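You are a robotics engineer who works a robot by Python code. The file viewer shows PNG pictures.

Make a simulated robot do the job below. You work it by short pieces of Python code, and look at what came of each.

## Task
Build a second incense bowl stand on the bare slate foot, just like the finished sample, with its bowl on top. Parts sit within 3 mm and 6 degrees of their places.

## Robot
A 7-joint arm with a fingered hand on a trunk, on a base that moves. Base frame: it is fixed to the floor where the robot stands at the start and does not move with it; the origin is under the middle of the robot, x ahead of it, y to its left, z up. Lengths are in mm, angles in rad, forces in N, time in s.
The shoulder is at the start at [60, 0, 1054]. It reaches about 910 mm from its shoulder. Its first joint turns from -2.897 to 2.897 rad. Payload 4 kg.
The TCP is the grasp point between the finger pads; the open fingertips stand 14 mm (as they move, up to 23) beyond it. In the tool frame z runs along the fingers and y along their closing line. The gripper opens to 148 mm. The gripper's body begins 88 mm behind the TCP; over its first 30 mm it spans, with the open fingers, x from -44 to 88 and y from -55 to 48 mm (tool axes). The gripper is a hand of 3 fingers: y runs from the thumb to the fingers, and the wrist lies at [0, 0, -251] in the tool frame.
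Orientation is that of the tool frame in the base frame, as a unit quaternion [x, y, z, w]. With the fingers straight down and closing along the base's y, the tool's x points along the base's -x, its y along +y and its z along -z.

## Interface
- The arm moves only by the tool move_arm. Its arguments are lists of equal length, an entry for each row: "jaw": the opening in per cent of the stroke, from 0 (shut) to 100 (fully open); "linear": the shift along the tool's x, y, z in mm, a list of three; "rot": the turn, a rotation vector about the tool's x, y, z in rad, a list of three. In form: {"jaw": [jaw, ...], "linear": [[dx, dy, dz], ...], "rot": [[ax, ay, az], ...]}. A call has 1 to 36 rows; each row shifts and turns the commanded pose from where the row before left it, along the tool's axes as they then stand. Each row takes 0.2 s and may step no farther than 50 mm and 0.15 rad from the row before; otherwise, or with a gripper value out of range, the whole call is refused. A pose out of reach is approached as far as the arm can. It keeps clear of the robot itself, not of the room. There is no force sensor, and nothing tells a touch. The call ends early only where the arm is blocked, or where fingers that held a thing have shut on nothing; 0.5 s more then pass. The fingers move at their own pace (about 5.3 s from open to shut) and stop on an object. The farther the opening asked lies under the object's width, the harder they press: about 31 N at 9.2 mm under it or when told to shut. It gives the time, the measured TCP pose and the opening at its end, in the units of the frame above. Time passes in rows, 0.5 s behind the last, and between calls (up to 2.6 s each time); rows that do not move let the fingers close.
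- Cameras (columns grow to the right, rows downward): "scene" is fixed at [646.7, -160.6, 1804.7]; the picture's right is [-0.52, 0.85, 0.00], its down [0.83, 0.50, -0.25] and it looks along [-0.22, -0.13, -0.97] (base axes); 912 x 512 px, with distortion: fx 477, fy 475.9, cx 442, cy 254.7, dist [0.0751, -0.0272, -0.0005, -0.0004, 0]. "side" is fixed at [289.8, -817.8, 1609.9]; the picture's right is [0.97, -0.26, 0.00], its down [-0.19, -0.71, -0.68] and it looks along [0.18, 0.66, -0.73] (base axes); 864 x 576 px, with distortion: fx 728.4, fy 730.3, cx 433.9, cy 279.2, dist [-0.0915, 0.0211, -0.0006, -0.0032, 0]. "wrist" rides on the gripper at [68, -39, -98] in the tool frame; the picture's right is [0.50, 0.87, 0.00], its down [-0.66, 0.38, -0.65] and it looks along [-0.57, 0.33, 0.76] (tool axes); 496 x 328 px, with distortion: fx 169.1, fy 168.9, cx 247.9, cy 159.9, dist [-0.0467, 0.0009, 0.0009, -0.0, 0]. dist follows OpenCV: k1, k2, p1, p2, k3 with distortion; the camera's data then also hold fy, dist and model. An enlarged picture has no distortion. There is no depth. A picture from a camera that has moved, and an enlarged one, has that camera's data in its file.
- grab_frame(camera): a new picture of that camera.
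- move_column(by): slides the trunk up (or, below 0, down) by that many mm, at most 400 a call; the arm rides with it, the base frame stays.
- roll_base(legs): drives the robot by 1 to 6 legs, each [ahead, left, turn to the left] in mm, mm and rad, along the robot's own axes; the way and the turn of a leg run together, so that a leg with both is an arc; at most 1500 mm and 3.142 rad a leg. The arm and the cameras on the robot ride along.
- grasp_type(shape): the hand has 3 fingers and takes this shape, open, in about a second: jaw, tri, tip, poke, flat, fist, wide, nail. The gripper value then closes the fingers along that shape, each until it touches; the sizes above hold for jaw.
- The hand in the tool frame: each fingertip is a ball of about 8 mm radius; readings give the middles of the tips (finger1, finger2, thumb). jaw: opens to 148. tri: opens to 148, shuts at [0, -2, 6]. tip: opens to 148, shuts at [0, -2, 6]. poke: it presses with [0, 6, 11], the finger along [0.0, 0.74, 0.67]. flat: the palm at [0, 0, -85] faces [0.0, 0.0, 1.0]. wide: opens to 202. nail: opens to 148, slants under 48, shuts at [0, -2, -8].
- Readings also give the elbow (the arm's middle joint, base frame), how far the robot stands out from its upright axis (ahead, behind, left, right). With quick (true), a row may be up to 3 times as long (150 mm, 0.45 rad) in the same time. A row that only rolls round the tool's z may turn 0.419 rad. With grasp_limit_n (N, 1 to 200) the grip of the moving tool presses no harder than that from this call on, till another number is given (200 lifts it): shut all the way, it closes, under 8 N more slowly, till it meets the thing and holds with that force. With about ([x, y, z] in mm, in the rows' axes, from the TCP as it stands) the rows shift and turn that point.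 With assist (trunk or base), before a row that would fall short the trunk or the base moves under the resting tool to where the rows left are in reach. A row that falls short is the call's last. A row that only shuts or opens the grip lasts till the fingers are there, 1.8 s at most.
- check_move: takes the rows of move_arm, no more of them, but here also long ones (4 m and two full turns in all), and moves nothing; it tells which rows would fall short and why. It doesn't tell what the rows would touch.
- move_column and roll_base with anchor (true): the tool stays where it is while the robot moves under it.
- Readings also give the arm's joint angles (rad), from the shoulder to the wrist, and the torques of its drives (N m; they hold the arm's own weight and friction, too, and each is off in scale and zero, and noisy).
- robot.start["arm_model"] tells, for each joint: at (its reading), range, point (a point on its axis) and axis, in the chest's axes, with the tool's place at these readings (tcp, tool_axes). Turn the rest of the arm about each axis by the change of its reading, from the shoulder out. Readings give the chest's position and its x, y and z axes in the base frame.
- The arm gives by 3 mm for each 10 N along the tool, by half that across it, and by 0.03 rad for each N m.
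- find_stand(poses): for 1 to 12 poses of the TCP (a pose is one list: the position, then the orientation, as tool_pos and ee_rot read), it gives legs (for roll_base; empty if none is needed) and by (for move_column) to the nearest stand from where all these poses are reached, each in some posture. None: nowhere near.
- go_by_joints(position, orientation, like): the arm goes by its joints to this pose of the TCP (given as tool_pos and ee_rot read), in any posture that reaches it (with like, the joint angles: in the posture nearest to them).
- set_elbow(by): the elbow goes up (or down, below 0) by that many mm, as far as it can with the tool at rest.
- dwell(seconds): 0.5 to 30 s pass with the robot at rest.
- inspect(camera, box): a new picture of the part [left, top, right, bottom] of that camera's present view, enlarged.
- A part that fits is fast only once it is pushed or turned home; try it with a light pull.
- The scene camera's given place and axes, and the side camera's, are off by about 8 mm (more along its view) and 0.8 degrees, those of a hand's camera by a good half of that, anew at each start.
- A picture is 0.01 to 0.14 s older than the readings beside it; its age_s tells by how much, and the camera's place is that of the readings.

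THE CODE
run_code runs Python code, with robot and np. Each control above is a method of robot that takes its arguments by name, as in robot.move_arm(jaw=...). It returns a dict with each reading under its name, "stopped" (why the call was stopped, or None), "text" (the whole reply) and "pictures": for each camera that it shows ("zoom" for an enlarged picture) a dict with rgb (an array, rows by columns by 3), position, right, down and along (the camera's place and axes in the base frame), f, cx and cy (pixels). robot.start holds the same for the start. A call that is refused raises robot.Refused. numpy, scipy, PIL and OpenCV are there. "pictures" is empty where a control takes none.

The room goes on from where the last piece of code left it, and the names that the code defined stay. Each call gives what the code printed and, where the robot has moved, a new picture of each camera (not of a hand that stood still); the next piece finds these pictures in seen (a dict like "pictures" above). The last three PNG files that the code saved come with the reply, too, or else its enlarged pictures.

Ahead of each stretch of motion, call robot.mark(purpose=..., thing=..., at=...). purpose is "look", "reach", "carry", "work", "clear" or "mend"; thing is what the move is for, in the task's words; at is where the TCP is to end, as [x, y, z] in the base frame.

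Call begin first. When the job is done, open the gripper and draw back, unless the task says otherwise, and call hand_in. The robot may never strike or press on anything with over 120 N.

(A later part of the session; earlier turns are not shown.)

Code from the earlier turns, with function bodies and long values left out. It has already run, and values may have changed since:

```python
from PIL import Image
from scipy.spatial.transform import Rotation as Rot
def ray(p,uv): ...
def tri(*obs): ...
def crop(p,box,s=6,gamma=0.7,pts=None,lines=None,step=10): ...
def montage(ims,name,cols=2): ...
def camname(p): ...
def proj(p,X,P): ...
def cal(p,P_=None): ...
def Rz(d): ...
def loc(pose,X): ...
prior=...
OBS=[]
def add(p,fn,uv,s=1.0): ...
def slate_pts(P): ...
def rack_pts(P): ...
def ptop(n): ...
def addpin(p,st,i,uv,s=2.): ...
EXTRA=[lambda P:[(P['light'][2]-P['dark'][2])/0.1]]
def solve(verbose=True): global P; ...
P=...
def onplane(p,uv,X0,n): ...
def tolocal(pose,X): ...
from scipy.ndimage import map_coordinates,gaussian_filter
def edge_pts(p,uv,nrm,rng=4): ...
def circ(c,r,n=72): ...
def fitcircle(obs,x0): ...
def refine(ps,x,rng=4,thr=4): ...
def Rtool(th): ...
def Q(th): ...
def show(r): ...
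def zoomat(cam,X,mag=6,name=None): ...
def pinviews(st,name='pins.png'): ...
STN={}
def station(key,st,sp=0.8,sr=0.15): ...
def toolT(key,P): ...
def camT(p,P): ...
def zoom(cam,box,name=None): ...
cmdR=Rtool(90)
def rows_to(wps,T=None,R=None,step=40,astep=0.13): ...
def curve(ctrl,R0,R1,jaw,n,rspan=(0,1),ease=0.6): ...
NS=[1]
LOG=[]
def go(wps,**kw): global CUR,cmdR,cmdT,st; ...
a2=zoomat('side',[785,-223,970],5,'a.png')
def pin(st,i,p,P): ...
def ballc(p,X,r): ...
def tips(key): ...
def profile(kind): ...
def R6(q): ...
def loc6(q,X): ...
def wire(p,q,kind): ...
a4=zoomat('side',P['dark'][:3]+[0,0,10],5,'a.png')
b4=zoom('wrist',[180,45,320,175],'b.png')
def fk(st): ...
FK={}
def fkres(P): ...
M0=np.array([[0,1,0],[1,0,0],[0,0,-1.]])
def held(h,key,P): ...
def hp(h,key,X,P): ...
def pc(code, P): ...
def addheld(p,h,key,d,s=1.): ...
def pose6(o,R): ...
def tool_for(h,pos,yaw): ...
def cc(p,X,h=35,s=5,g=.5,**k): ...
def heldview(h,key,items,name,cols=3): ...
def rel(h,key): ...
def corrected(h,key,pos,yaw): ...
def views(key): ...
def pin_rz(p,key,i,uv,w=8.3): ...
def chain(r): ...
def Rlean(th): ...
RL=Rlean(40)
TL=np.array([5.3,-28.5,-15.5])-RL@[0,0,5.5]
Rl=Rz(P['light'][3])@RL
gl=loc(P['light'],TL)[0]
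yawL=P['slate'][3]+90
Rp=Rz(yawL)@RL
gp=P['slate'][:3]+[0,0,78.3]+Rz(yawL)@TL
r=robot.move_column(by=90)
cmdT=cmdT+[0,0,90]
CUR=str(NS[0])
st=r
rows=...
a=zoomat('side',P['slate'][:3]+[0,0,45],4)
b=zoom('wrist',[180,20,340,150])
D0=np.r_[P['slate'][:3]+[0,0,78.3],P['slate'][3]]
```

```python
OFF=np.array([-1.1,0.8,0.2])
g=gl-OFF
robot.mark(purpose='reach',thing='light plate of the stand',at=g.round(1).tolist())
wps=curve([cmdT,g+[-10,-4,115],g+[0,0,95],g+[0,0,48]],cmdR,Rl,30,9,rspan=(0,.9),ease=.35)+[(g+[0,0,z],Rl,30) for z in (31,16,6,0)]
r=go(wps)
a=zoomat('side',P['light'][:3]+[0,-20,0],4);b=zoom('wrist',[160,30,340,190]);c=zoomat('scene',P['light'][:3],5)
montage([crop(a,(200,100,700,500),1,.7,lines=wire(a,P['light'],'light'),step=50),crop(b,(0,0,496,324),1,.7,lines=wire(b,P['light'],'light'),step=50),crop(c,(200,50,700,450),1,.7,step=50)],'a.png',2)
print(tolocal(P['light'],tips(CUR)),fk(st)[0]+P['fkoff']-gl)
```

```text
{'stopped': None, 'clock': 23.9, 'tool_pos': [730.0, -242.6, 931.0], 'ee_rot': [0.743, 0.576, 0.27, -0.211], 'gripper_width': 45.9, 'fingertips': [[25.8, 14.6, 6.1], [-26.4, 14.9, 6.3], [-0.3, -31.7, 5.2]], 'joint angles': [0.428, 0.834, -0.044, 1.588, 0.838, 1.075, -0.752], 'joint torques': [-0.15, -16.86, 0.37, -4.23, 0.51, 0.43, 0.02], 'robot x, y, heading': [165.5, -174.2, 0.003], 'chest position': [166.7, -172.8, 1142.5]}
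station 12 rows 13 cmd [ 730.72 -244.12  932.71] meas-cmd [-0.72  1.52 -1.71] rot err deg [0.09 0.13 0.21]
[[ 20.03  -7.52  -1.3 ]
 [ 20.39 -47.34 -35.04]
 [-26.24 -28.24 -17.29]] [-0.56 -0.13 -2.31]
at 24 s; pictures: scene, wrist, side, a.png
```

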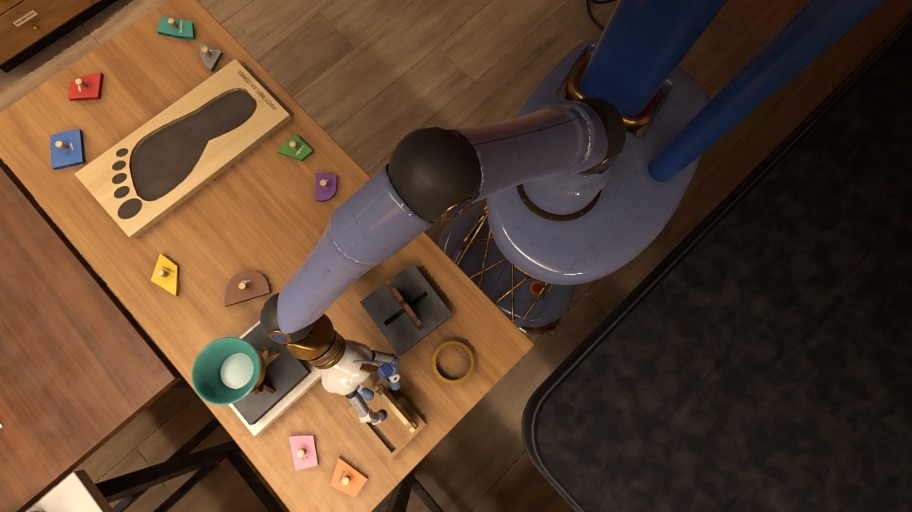

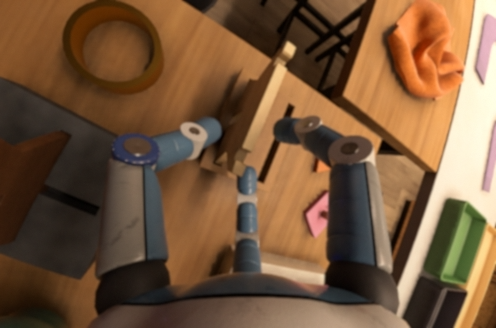

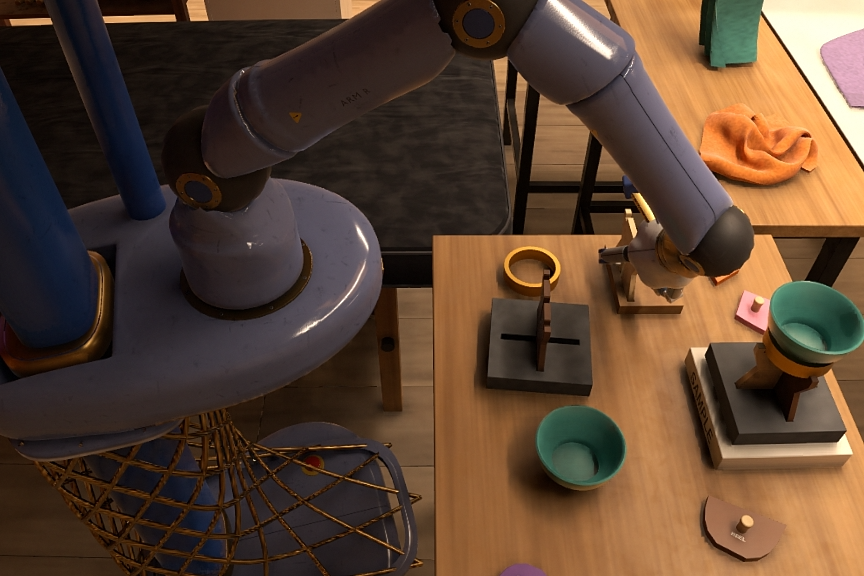

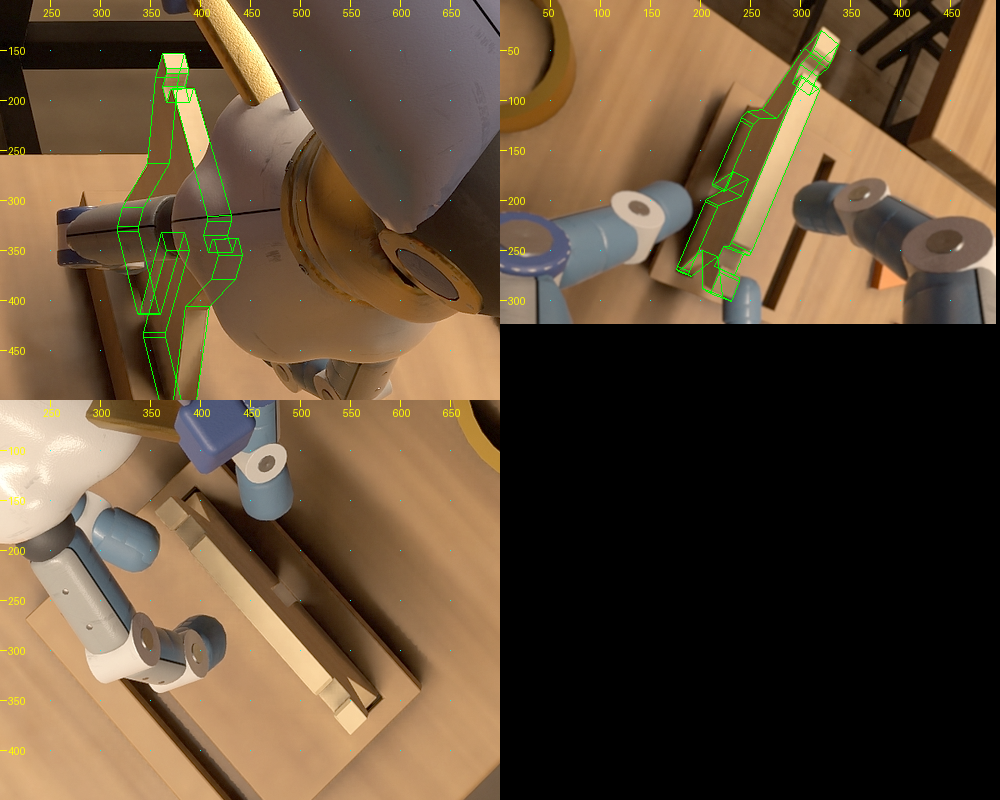

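```python
r=go([(cmdT,cmdR,0),(cmdT,cmdR,0)],grasp_limit_n=18)
b=zoom('wrist',[160,30,340,190]);c=zoomat('scene',P['light'][:3],5)
montage([crop(b,(100,0,400,324),2,.7,lines=wire(b,P['light'],'light'),step=50),crop(c,(300,80,620,404),2,.7,lines=wire(c,P['light'],'light'),step=50)],'a.png',2)
print(tolocal(P['light'],tips(CUR)),fk(st)[0]+P['fkoff']-gl)
```

```text
{'stopped': None, 'clock': 26.2, 'tool_pos': [729.8, -242.6, 931.1], 'ee_rot': [0.744, 0.575, 0.269, -0.209], 'gripper_width': 9.2, 'fingertips': [[5.6, 4.6, 5.7], [-6.2, 4.2, 4.5], [-0.2, -14.3, 4.8]], 'joint angles': [0.426, 0.834, -0.044, 1.588, 0.838, 1.075, -0.752], 'joint torques': [-0.03, -16.42, 0.52, -4.91, 0.58, 0.49, 0.04], 'robot x, y, heading': [165.5, -174.2, 0.003], 'chest position': [166.6, -172.8, 1142.5]}
station 13 rows 2 cmd [ 730.72 -244.12  932.71] meas-cmd [-0.92  1.52 -1.61] rot err deg [-0.14  0.13  0.02]
[[  9.89 -23.34 -13.89]
 [  9.48 -33.17 -20.53]
 [ -9.02 -28.38 -16.88]] [-0.51  0.87 -2.31]
at 26 s; pictures: scene, wrist, side, a.png
```

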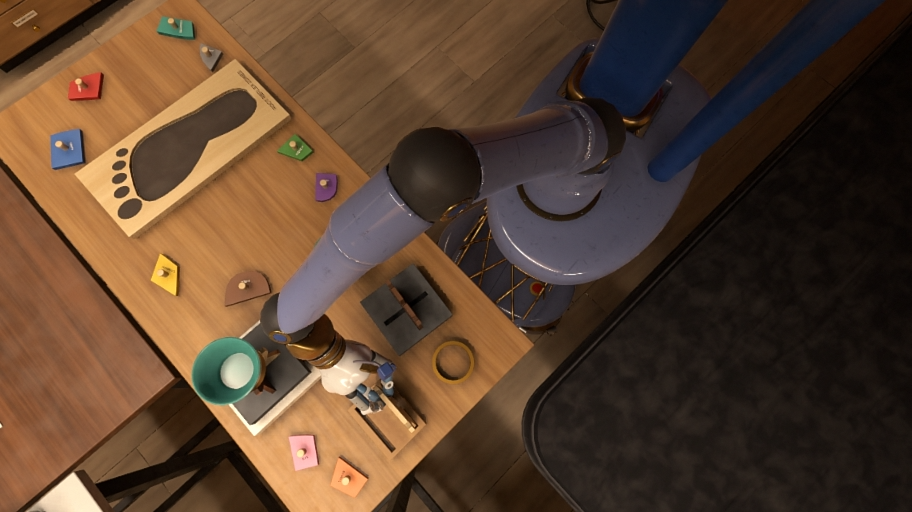

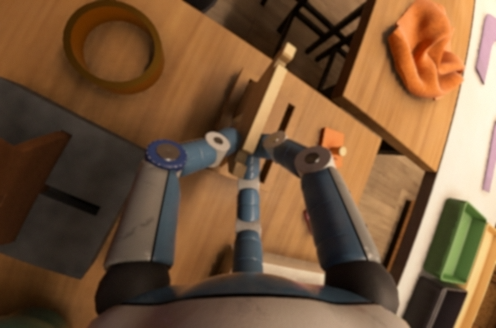

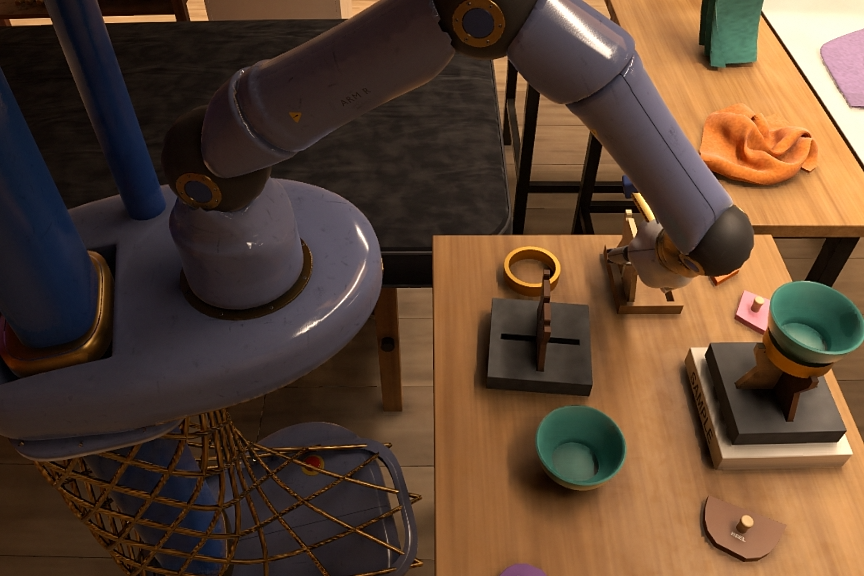

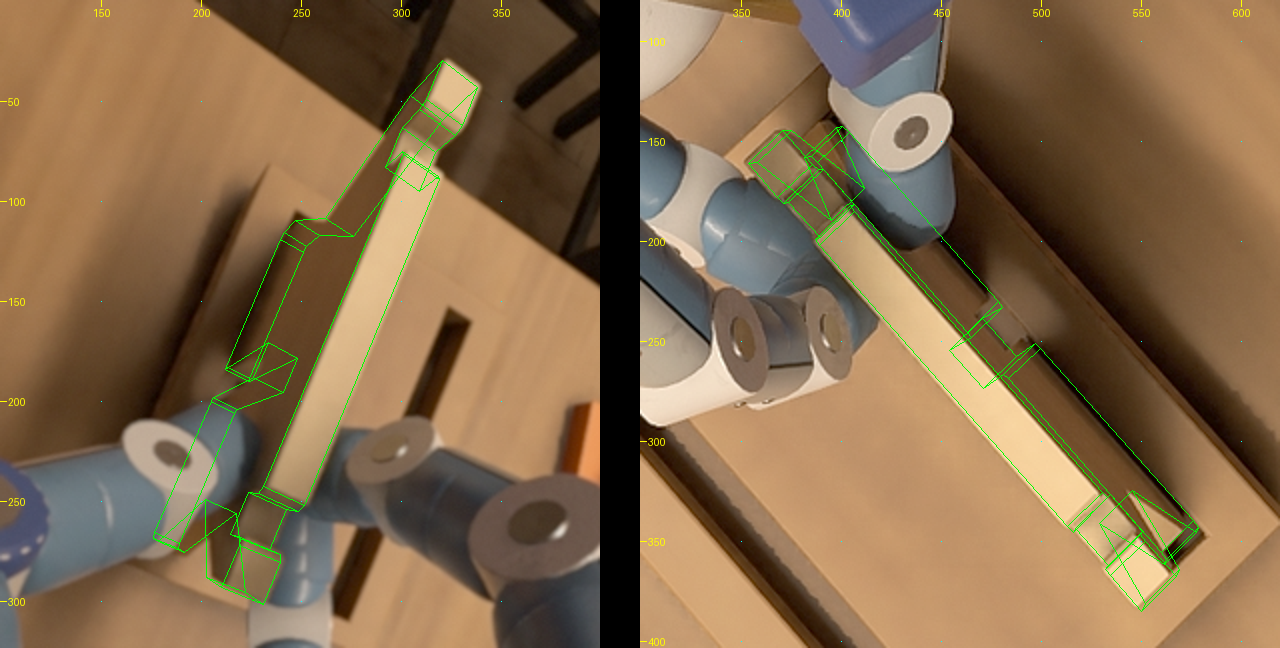

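```python
T,R=toolT(CUR,P)
P['Hl']=np.r_[R.T@(P['light'][:3]-T),np.degrees(Rot.from_matrix(M0.T@R.T@Rz(P['light'][3])).as_rotvec())];print(P['Hl'])
robot.mark(purpose='carry',thing='light plate of the stand',at=gp.round(1).tolist())
g=cmdT.copy()
r=go([(g+[0,0,z],cmdR,0) for z in (3,8,16,28,44,60)])
b=zoom('wrist',[160,30,340,190]);c=zoomat('scene',P['light'][:3]+[0,0,60],5);q=pose6(*held('Hl',CUR,P))
montage([crop(b,(100,0,400,324),2,.7,lines=wire(b,q,'light'),step=50),crop(c,(300,80,620,404),2,.7,lines=wire(c,q,'light'),step=50)],'a.png',2)
```

```text
[ 32.41  -5.3   10.   -39.83  -0.1    0.01]
{'stopped': None, 'clock': 27.9, 'tool_pos': [728.5, -243.8, 994.5], 'ee_rot': [0.745, 0.574, 0.27, -0.207], 'gripper_width': 9.2, 'fingertips': [[4.6, 3.9, 4.6], [-5.6, 5.2, 4.1], [-0.2, -14.3, 4.8]], 'joint angles': [0.419, 0.712, -0.058, 1.588, 0.796, 1.162, -0.658], 'joint torques': [0.14, -15.6, 0.6, -5.34, 0.62, 0.58, -0.04], 'robot x, y, heading': [165.5, -174.2, 0.003], 'chest position': [166.8, -172.8, 1142.5]}
station 14 rows 6 cmd [ 730.72 -244.12  992.71] meas-cmd [-2.22  0.32  1.79] rot err deg [-0.24 -0.03 -0.22]
at 28 s; pictures: scene, wrist, side, a.png
```

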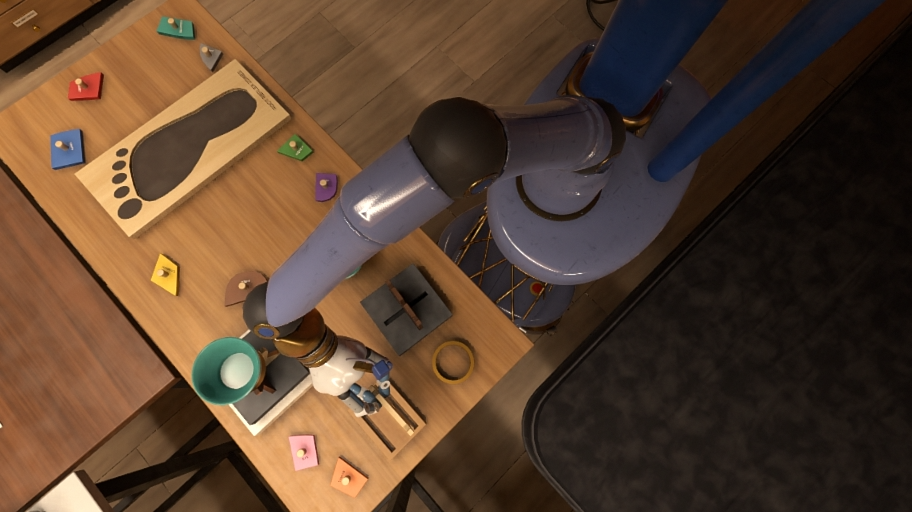

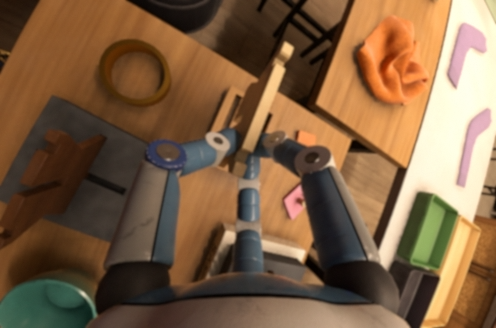

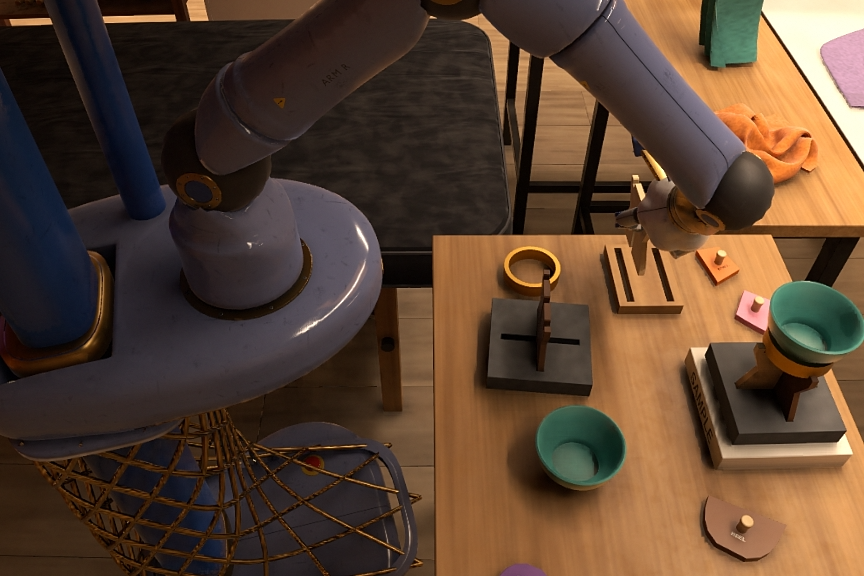

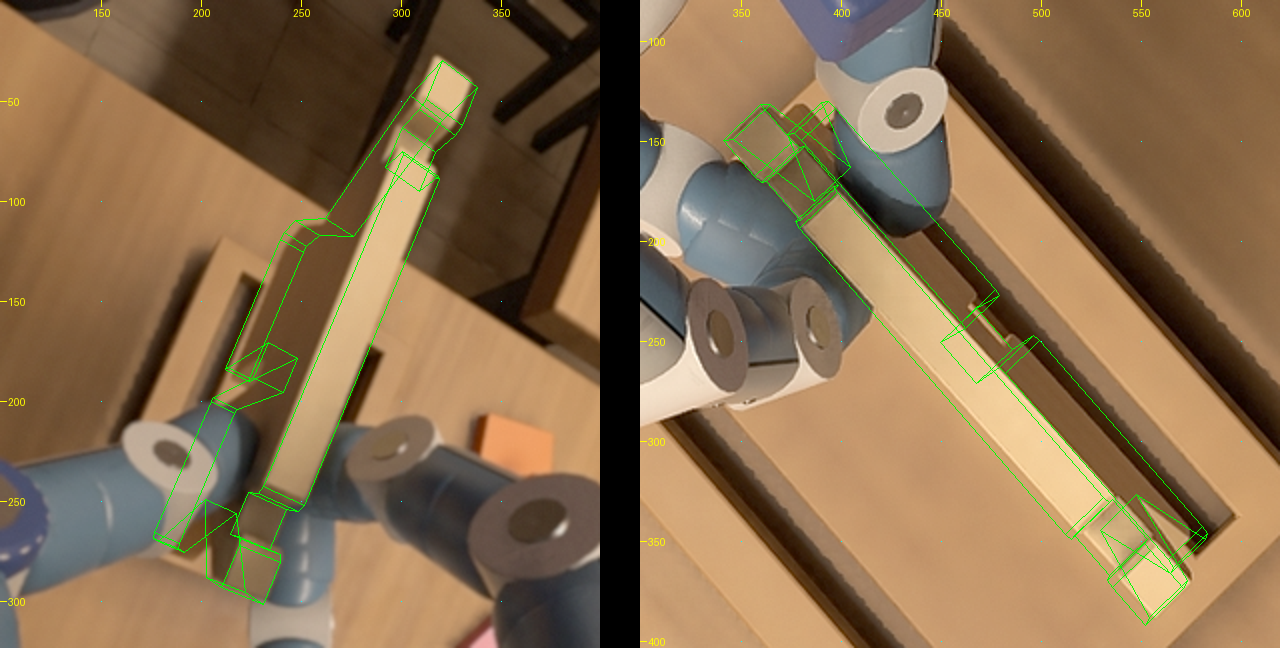

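```python
b14,c14=b,c;a14=zoomat('side',P['light'][:3]+[0,0,20],5);z14=zoom('wrist',[210,35,330,115])
heldview('Hl',CUR,[(a14,['bot'],-1),(a14,['top'],1),(c14,['top'],-1),(c14,['top'],1),(z14,['top'],1),(z14,['knee','bot'],1),(b14,['top'],-1)],'a.png',4)
```

```text
side {('bot', -1, -1): (416.1, 547.4), ('bot', 1, -1): (444.6, 547.3)}
side {('top', -1, 1): (411.4, 52.4), ('top', 1, 1): (439.8, 52.3)}
scene {('top', -1, -1): (359.9, 132.6), ('top', 1, -1): (341.8, 149.7)}
scene {('top', -1, 1): (570.4, 373.7), ('top', 1, 1): (552.2, 391.6)}
wrist {('top', -1, 1): (311.7, 36.6), ('top', 1, 1): (344.6, 62.3)}
wrist {('knee', -1, 1): (171.3, 188.0), ('knee', 1, 1): (193.8, 202.1), ('bot', -1, 1): (154.4, 206.7), ('bot', 1, 1): (175.5, 219.6)}
wrist {('top', -1, -1): (210.8, 293.2), ('top', 1, -1): (230.8, 301.0)}
at 28 s; pictures: a.png
```

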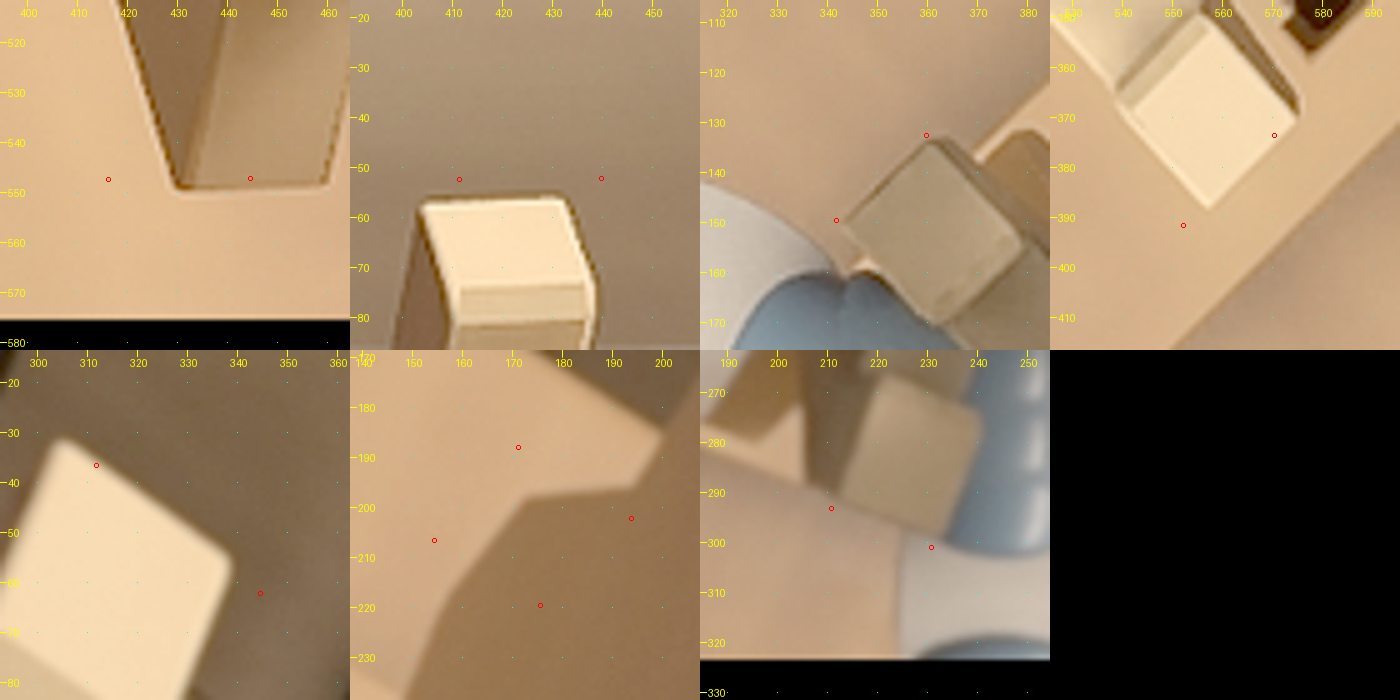

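```python
k='14'
addheld(a14,'Hl',k,{('bot',-1,-1):(430,549.7),('bot',1,-1):(460,548.5),('top',-1,1):(403,56.7),('top',1,1):(432,55.8)})
addheld(c14,'Hl',k,{('top',-1,-1):(360.5,133),('top',1,-1):(342.5,150.5),('top',-1,1):(575.3,370.5),('top',1,1):(557,388.5)},1.2)
addheld(z14,'Hl',k,{('top',-1,1):(304.3,30.5),('top',1,1):(339.5,56),('knee',-1,1):(172.5,198),('bot',-1,1):(157.5,217.5)},1.5)
addheld(b14,'Hl',k,{('top',-1,-1):(211.5,292.3),('top',1,-1):(232.8,300)},1.5)
P['fkoff2']=P['fkoff'].copy();prior['fkoff2']=prior['fkoff']
EXTRA.remove(fkres)
def fkres(P):
    out=[]
    for k,_,_ in LOG:
        if k not in FK: FK[k]=fk(STN[k])[0]
        out.append((toolT(k,P)[0]-FK[k]-P['fkoff' if int(k)<11 else 'fkoff2'])/0.8)
    return np.concatenate(out)
EXTRA.append(fkres)
def resid(n): print([round(float(np.abs(proj(p,fn(P),P)-uv).max()),1) for p,fn,uv,s in OBS[-n:]])
solve(False);resid(4);print(P['Hl'],pose6(*held('Hl',k,P)),P['slate'],P['fkoff2'])
Hh=P['pd2'][4];yawL=P['slate'][3]+90
T1,R1=tool_for('Hl',P['slate'][:3]+[0,0,78.3+Hh+8],yawL);T1=T1-OFF
wps=curve([cmdT,cmdT+[0,0,70],T1+[20,10,45],T1+[0,0,30],T1],cmdR,R1,0,15,rspan=(.07,.87))
for w in wps: print(tolocal(P['slate'],w[0]+w[1]@P['Hl'][:3]-[0,0,Hh+78.3]).round(0),end=' ')
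rows,_,_=rows_to(wps+[(T1-[0,0,97],R1,0)],astep=.149);print(robot.check_move(**rows)['text'])
```

```text
[0.7, 0.5, 0.9, 0.8]
[ 33.53  -6.16   9.17 -41.68  -2.07   1.47] [ 730.46 -211.52 1008.24  -14.13   -1.95   -2.45] [ 571.74 -296.77  877.06  -20.77] [0.9  1.56 0.37]
[120. 136. -32.] [116. 134. -25.] [111. 130. -16.] [104. 124.  -6.] [ 94. 114.   6.] [ 81. 101.  16.] [67. 86. 26.] [52. 68. 32.] [37. 51. 36.] [23. 34. 36.] [12. 20. 33.] [ 5.  9. 27.] [ 3.  1. 20.] [ 2. -0. 13.] [ 1. -0.  8.] every row is in reach
fingertips at the last pose, as now bent (base frame): [[598.0, -297.0, 939.0], [606.0, -299.0, 933.0], [595.0, -315.0, 937.0]]
at 28 s; pictures: scene, wrist, side
```

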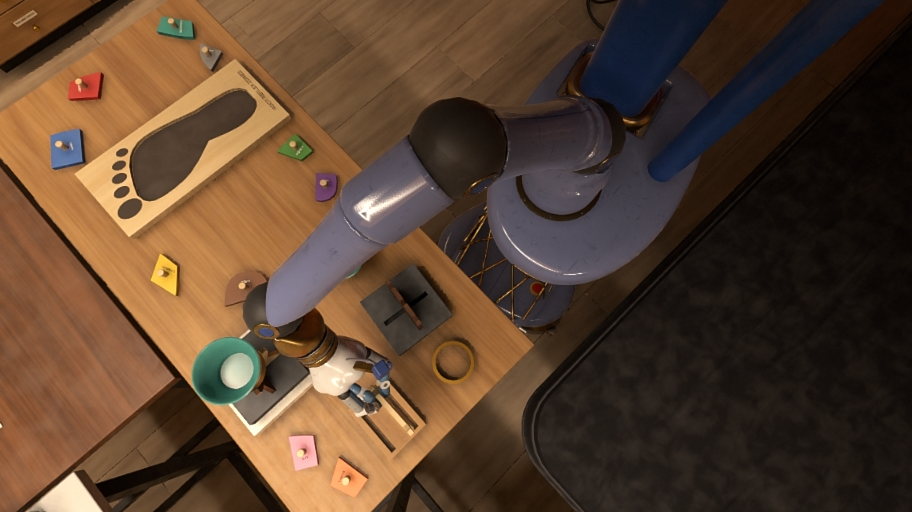

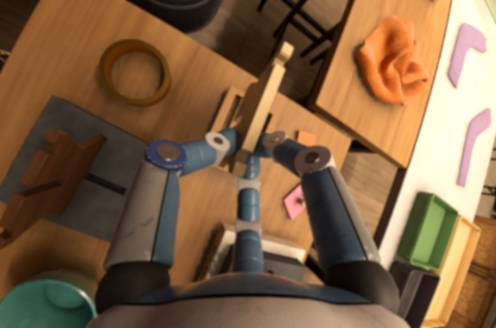

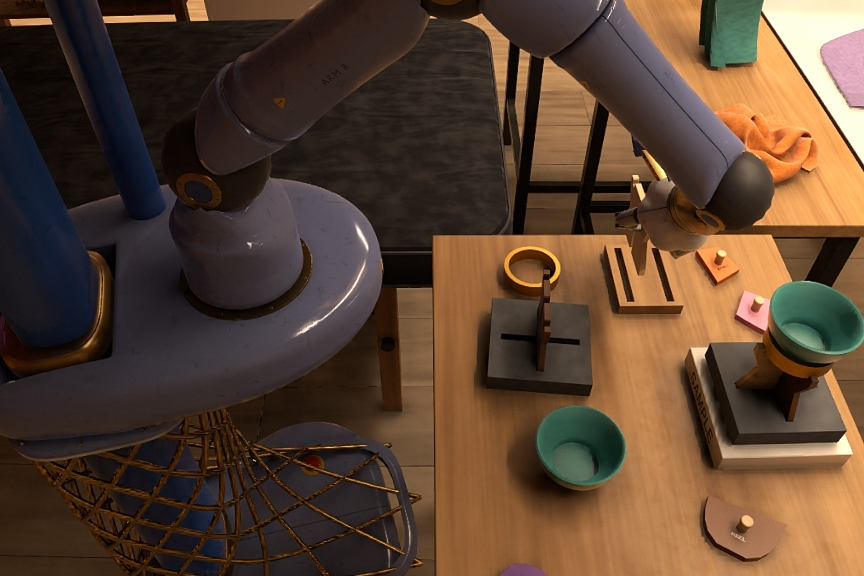

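```python
T1=T1-[0,0,2.5]
r=go(curve([cmdT,cmdT+[0,0,70],T1+[20,10,47],T1+[0,0,32],T1],cmdR,R1,0,15,rspan=(.07,.87)))
def viewsL(z):
    return dict(a=zoomat('side',P['slate'][:3]+[0,0,z],5),b=zoom('wrist',[160,30,340,190]),z=zoom('wrist',[200,70,290,160]),y=zoom('wrist',[210,35,330,115]),c=zoomat('scene',P['slate'][:3]+[0,0,z],5))
V15=v=viewsL(105)
for n,k in (('a.png','a'),('b.png','z'),('c.png','c')): Image.fromarray(v[k]['rgb']).save(n)
rel('Hl',CUR);print(fk(st)[0]+P['fkoff2']-cmdT)
```

```text
{'stopped': None, 'clock': 31.3, 'tool_pos': [600.0, -304.1, 1033.9], 'ee_rot': [0.18, 0.917, 0.045, -0.353], 'gripper_width': 8.3, 'fingertips': [[6.7, 3.4, 5.2], [-4.6, 4.4, 2.6], [0.4, -14.1, 5.8]], 'joint angles': [0.354, 0.796, 0.03, 1.307, -0.019, 1.768, -1.501], 'joint torques': [-0.4, -16.52, 0.43, -4.89, 0.12, 0.74, 0.05], 'robot x, y, heading': [165.5, -174.2, 0.003], 'chest position': [166.6, -172.8, 1142.6]}
station 15 rows 15 cmd [ 603.84 -303.8  1033.86] meas-cmd [-3.84 -0.3   0.04] rot err deg [-0.15  0.01  0.15]
top rel slate [ -2.17  -2.04 172.52  90.15  -0.04   0.15] bottom ends [[47.89, -2.14, 83.67], [-2.11, -2.27, 83.63], [-52.11, -2.4, 83.59]]
[-2.51  0.9  -0.78]
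at 31 s; pictures: scene, wrist, side, a.png, b.png, c.png
```

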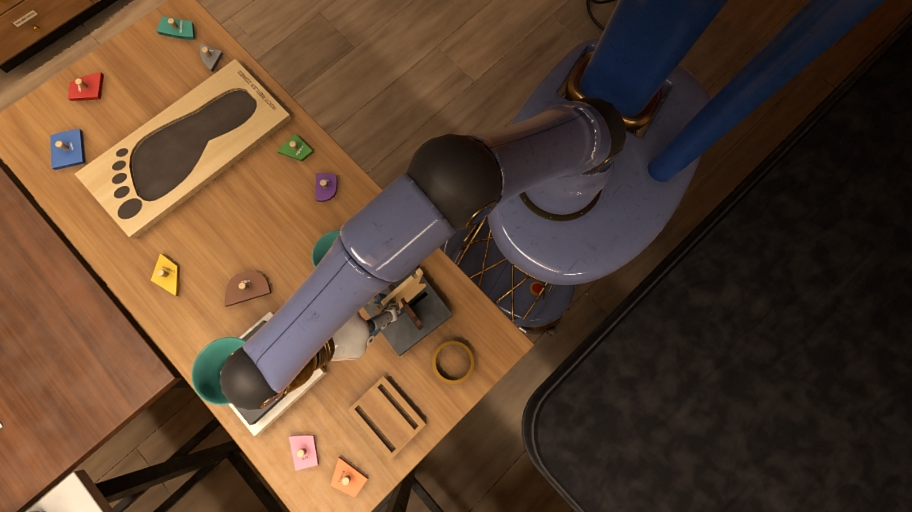

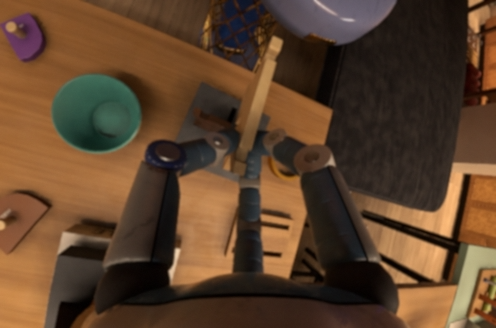

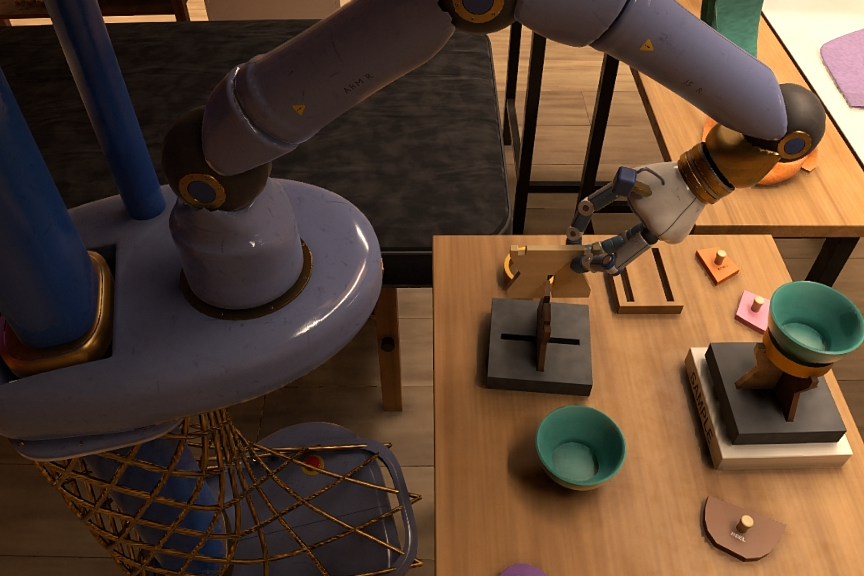

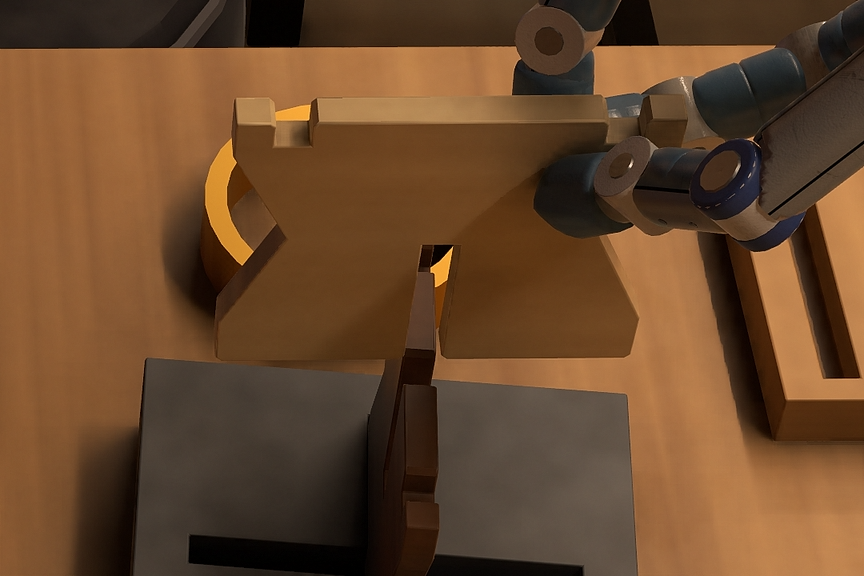

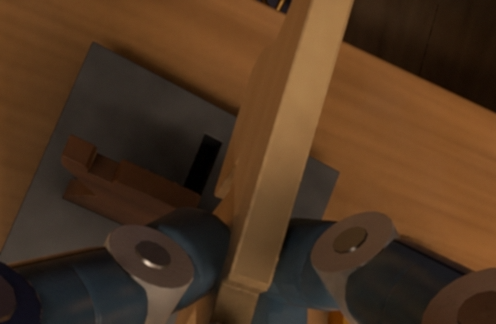

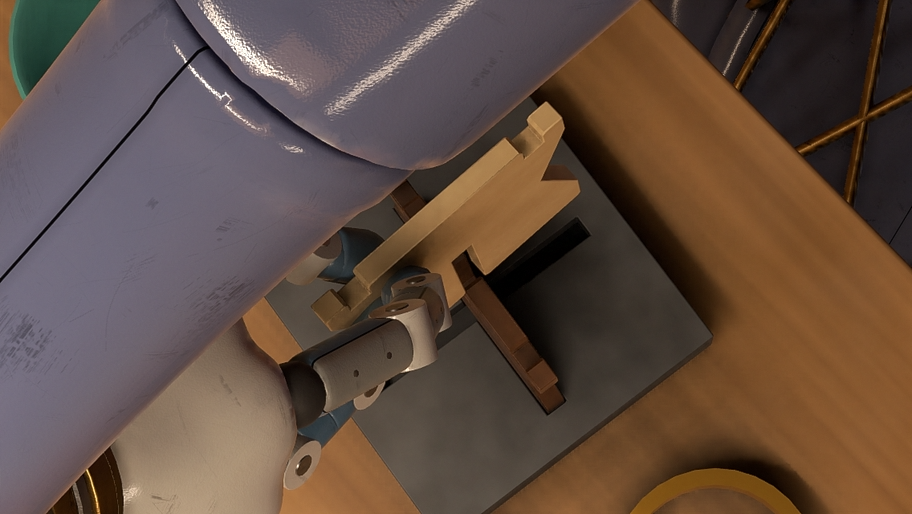

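```python
V15b=w=viewsL(105)
print([float(np.abs(gaussian_filter(w[k]['rgb'].astype(float)-v[k]['rgb'],(2,2,0))).max()) for k in 'abzyc'])
A,C,Y=w['a'],w['c'],w['y']
def cb(p,u,v,h=35,s=5,g=.6): return crop(p,(u-h,v-h,u+h,v+h),s,g)
montage([cb(A,250,125),cb(A,670,115),cb(A,230,335),cb(A,620,335),cb(A,435,255),cb(A,425,365),cb(C,545,120),cb(C,565,185),cb(C,330,310),cb(C,470,275),cb(Y,280,40),cb(w['b'],225,285)],'a.png',4)
```

```text
[1.4597272217181507, 5.841331965010185, 10.955505424204267, 6.800272770533631, 1.4826673155273022]
at 31 s; pictures: a.png
```

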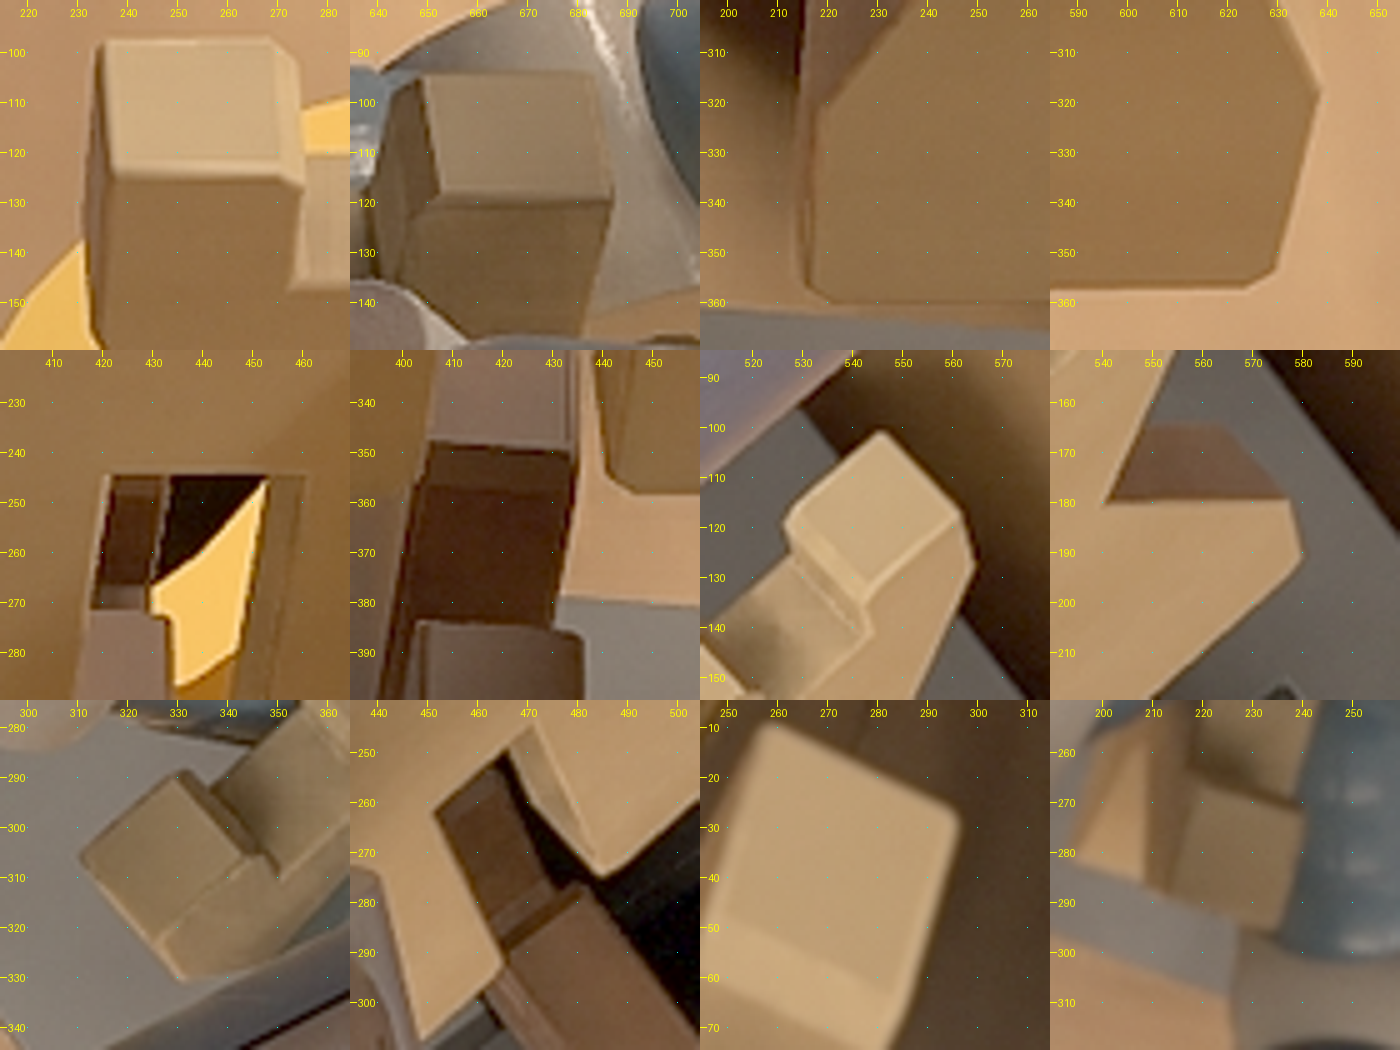

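```python
k='15';P['Hm']=P['Hl'].copy()
addheld(A,'Hm',k,{('top',1,1):(234.5,97.7),('top',-1,1):(236.5,125),('top',1,-1):(683.5,94.3),('top',-1,-1):(687,119.5),('knee',-1,1):(218.5,322),('knee',-1,-1):(638.8,318.5),('bot',-1,1):(216,356.5),('bot',-1,-1):(629.8,353.5)})
addheld(C,'Hm',k,{('top',-1,1):(545.5,100.3),('top',1,1):(562,116.7),('sh',1,1):(564.8,128),('knee',-1,1):(564.5,164.5),('knee',1,1):(577.5,179.5),('bot',1,1):(580,192),('top',-1,-1):(310.3,306.3),('top',1,-1):(325.3,323.3),('sh',1,-1):(330.7,331)})
addheld(Y,'Hm',k,{('top',-1,1):(257,8.5),('top',1,1):(297,27.5)},1.5)
addheld(w['b'],'Hm',k,{('top',-1,-1):(213.5,290),('top',1,-1):(235.3,296.5)},1.5)
solve(False);resid(4);print(P['Hm'],P['pd2'],P['pdim']);rel('Hm',k)
P['D']=np.r_[P['slate'][:3]+[0,0,78.2],P['slate'][3]]
XD=ptop('D')(P)
print(proj(A,XD,P),proj(C,XD,P),proj(w['z'],XD,P))
montage([cc(A,XD[:2],pts=proj(A,XD,P)),cc(C,XD[2:],pts=proj(C,np.r_[XD,slate_pts(P)],P)),cc(w['z'],XD[:2],pts=proj(w['z'],XD,P)),cb(v['y'],280,40),cb(w['y'],280,40),cb(zoom('wrist',[210,35,330,115]),280,40)],'a.png',3)
```

```text
[1.0, 0.8, 1.2, 0.8]
[ 33.58 -10.75   9.83 -42.91  -5.64   8.3 ] [11.75 49.94 73.94 49.76 88.58] [ 3.83 49.85]
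top rel slate [ -2.    -5.77 171.49  95.06  -1.51  -5.41] bottom ends [[49.36, 7.16, 84.65], [-0.42, 2.75, 83.33], [-50.21, -1.65, 82.01]]
[[405.17 524.63]
 [438.22 527.19]
 [403.8  215.8 ]
 [434.41 218.  ]] [[391.68 157.84]
 [374.4  170.48]
 [556.71 378.32]
 [539.26 391.56]] [[ 72.3  133.83]
 [ 62.8  155.84]
 [338.63 260.95]
 [331.14 280.37]]
at 31 s; pictures: a.png
```

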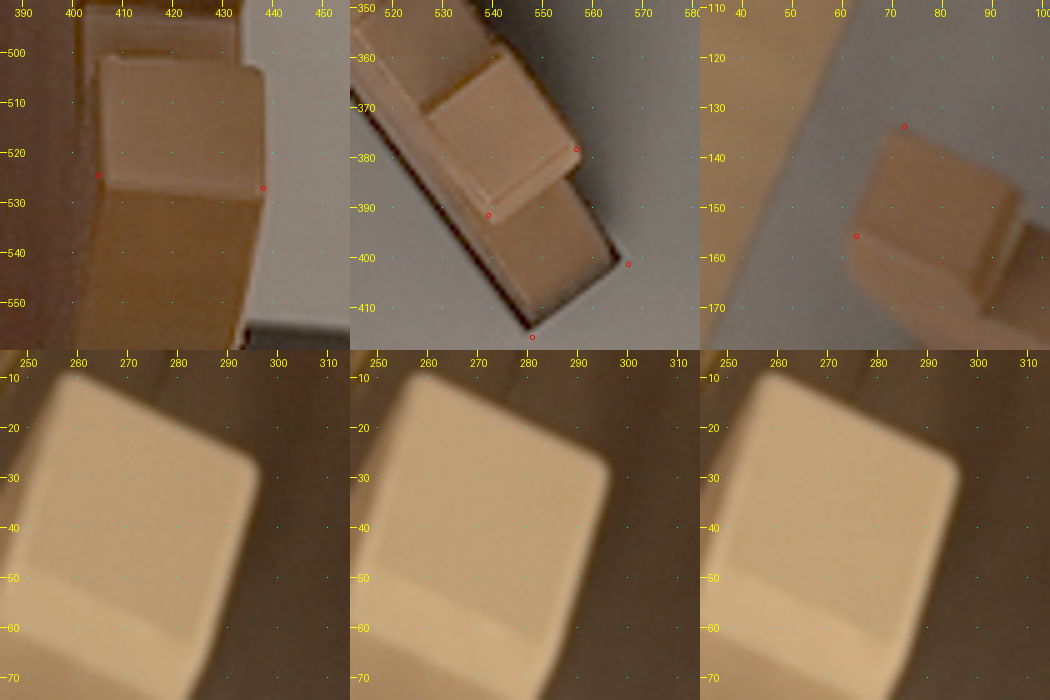

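```python
add(A,lambda P:ptop('D')(P)[:2],[(405.3,527.3),(438.5,529.7)]);add(C,lambda P:ptop('D')(P)[2:],[(556.5,376.7),(539.3,390)]);add(w['z'],lambda P:ptop('D')(P)[:2],[(70,133),(61.5,154.5)],1.5)
add(C,lambda P:slate_pts(P)[6:8],[(566.3,400.3),(547.5,414.8)])
add(w['z'],lambda P:slate_pts(P)[[0,1,4,5]],[(93,41.5),(339,172),(222,143),(204,133)],2)
solve(False);resid(5);print('dark rel',tolocal(P['slate'],P['D'][:3]),P['D'][3]-P['slate'][3]);rel('Hm','15')
Hh=P['pd2'][4]+1.2;yawL=P['slate'][3]+90
err=toolT(CUR,P)[0]-cmdT;print('err',err)
OFF=np.array([-1.4,0.8,0.1])
T2,R2=corrected('Hm',CUR,P['slate'][:3]+[0,0,78+Hh+3],yawL);T2=T2+0.6*(err-OFF)
r=go(curve([cmdT,T2],cmdR,R2,0,4,ease=0))
def lightcheck(h,z):
    w=viewsL(z)
    heldview(h,CUR,[(w['a'],['top'],1),(w['a'],['top'],-1),(w['a'],['knee','bot'],-1),(w['c'],['top'],1),(w['c'],['knee','bot'],1),(w['c'],['top'],-1),(w['y'],['top'],1),(w['b'],['top'],-1)],'a.png',4)
    Image.fromarray(w['a']['rgb']).save('b.png')
    rel(h,CUR);print(fk(st)[0]+P['fkoff2']-cmdT);return w
V16=w=lightcheck('Hm',105)
```

```text
[0.2, 0.2, 0.8, 1.1, 1.1]
dark rel [-0.16 -0.54 77.97] 0.20046128660215246
top rel slate [ -2.03  -5.77 171.52  95.06  -1.51  -5.41] bottom ends [[49.35, 7.16, 84.67], [-0.44, 2.76, 83.35], [-50.23, -1.65, 82.03]]
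err [-2.95  0.21 -0.32]
{'stopped': None, 'clock': 32.6, 'tool_pos': [604.5, -302.6, 1032.5], 'ee_rot': [0.236, 0.899, 0.019, -0.367], 'gripper_width': 9.0, 'fingertips': [[6.7, 3.4, 5.2], [-4.6, 4.4, 2.6], [0.9, -14.7, 5.0]], 'joint angles': [0.326, 0.826, -0.003, 1.267, -0.01, 1.801, -1.382], 'joint torques': [-0.1, -16.4, 0.35, -5.31, 0.08, 0.82, -0.02], 'robot x, y, heading': [165.5, -174.2, 0.003], 'chest position': [166.6, -172.8, 1142.6]}
station 16 rows 4 cmd [ 605.59 -303.71 1031.45] meas-cmd [-1.09  1.11  1.05] rot err deg [-0.1  -0.07  0.15]
side {('top', -1, 1): (247.8, 85.0), ('top', 1, 1): (248.7, 61.2)}
side {('top', -1, -1): (698.1, 115.5), ('top', 1, -1): (696.1, 91.3)}
side {('knee', -1, -1): (645.4, 336.1), ('knee', 1, -1): (643.9, 312.1), ('bot', -1, -1): (634.9, 376.4), ('bot', 1, -1): (633.4, 352.5)}
scene {('top', -1, 1): (560.3, 129.3), ('top', 1, 1): (574.6, 147.8)}
scene {('knee', -1, 1): (568.0, 174.1), ('knee', 1, 1): (581.0, 191.1), ('bot', -1, 1): (568.9, 182.4), ('bot', 1, 1): (581.7, 199.2)}
scene {('top', -1, -1): (307.5, 316.2), ('top', 1, -1): (321.5, 335.5)}
wrist {('top', -1, 1): (258.2, 8.8), ('top', 1, 1): (296.4, 27.5)}
wrist {('top', -1, -1): (212.7, 290.0), ('top', 1, -1): (234.7, 296.3)}
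top rel slate [  0.64   0.81 171.83  90.04  -0.13  -0.05] bottom ends [[50.84, 0.91, 83.36], [0.84, 0.88, 83.24], [-49.16, 0.85, 83.12]]
[-0.9  1.1  0.6]
at 33 s; pictures: scene, wrist, side, a.png, b.png
```

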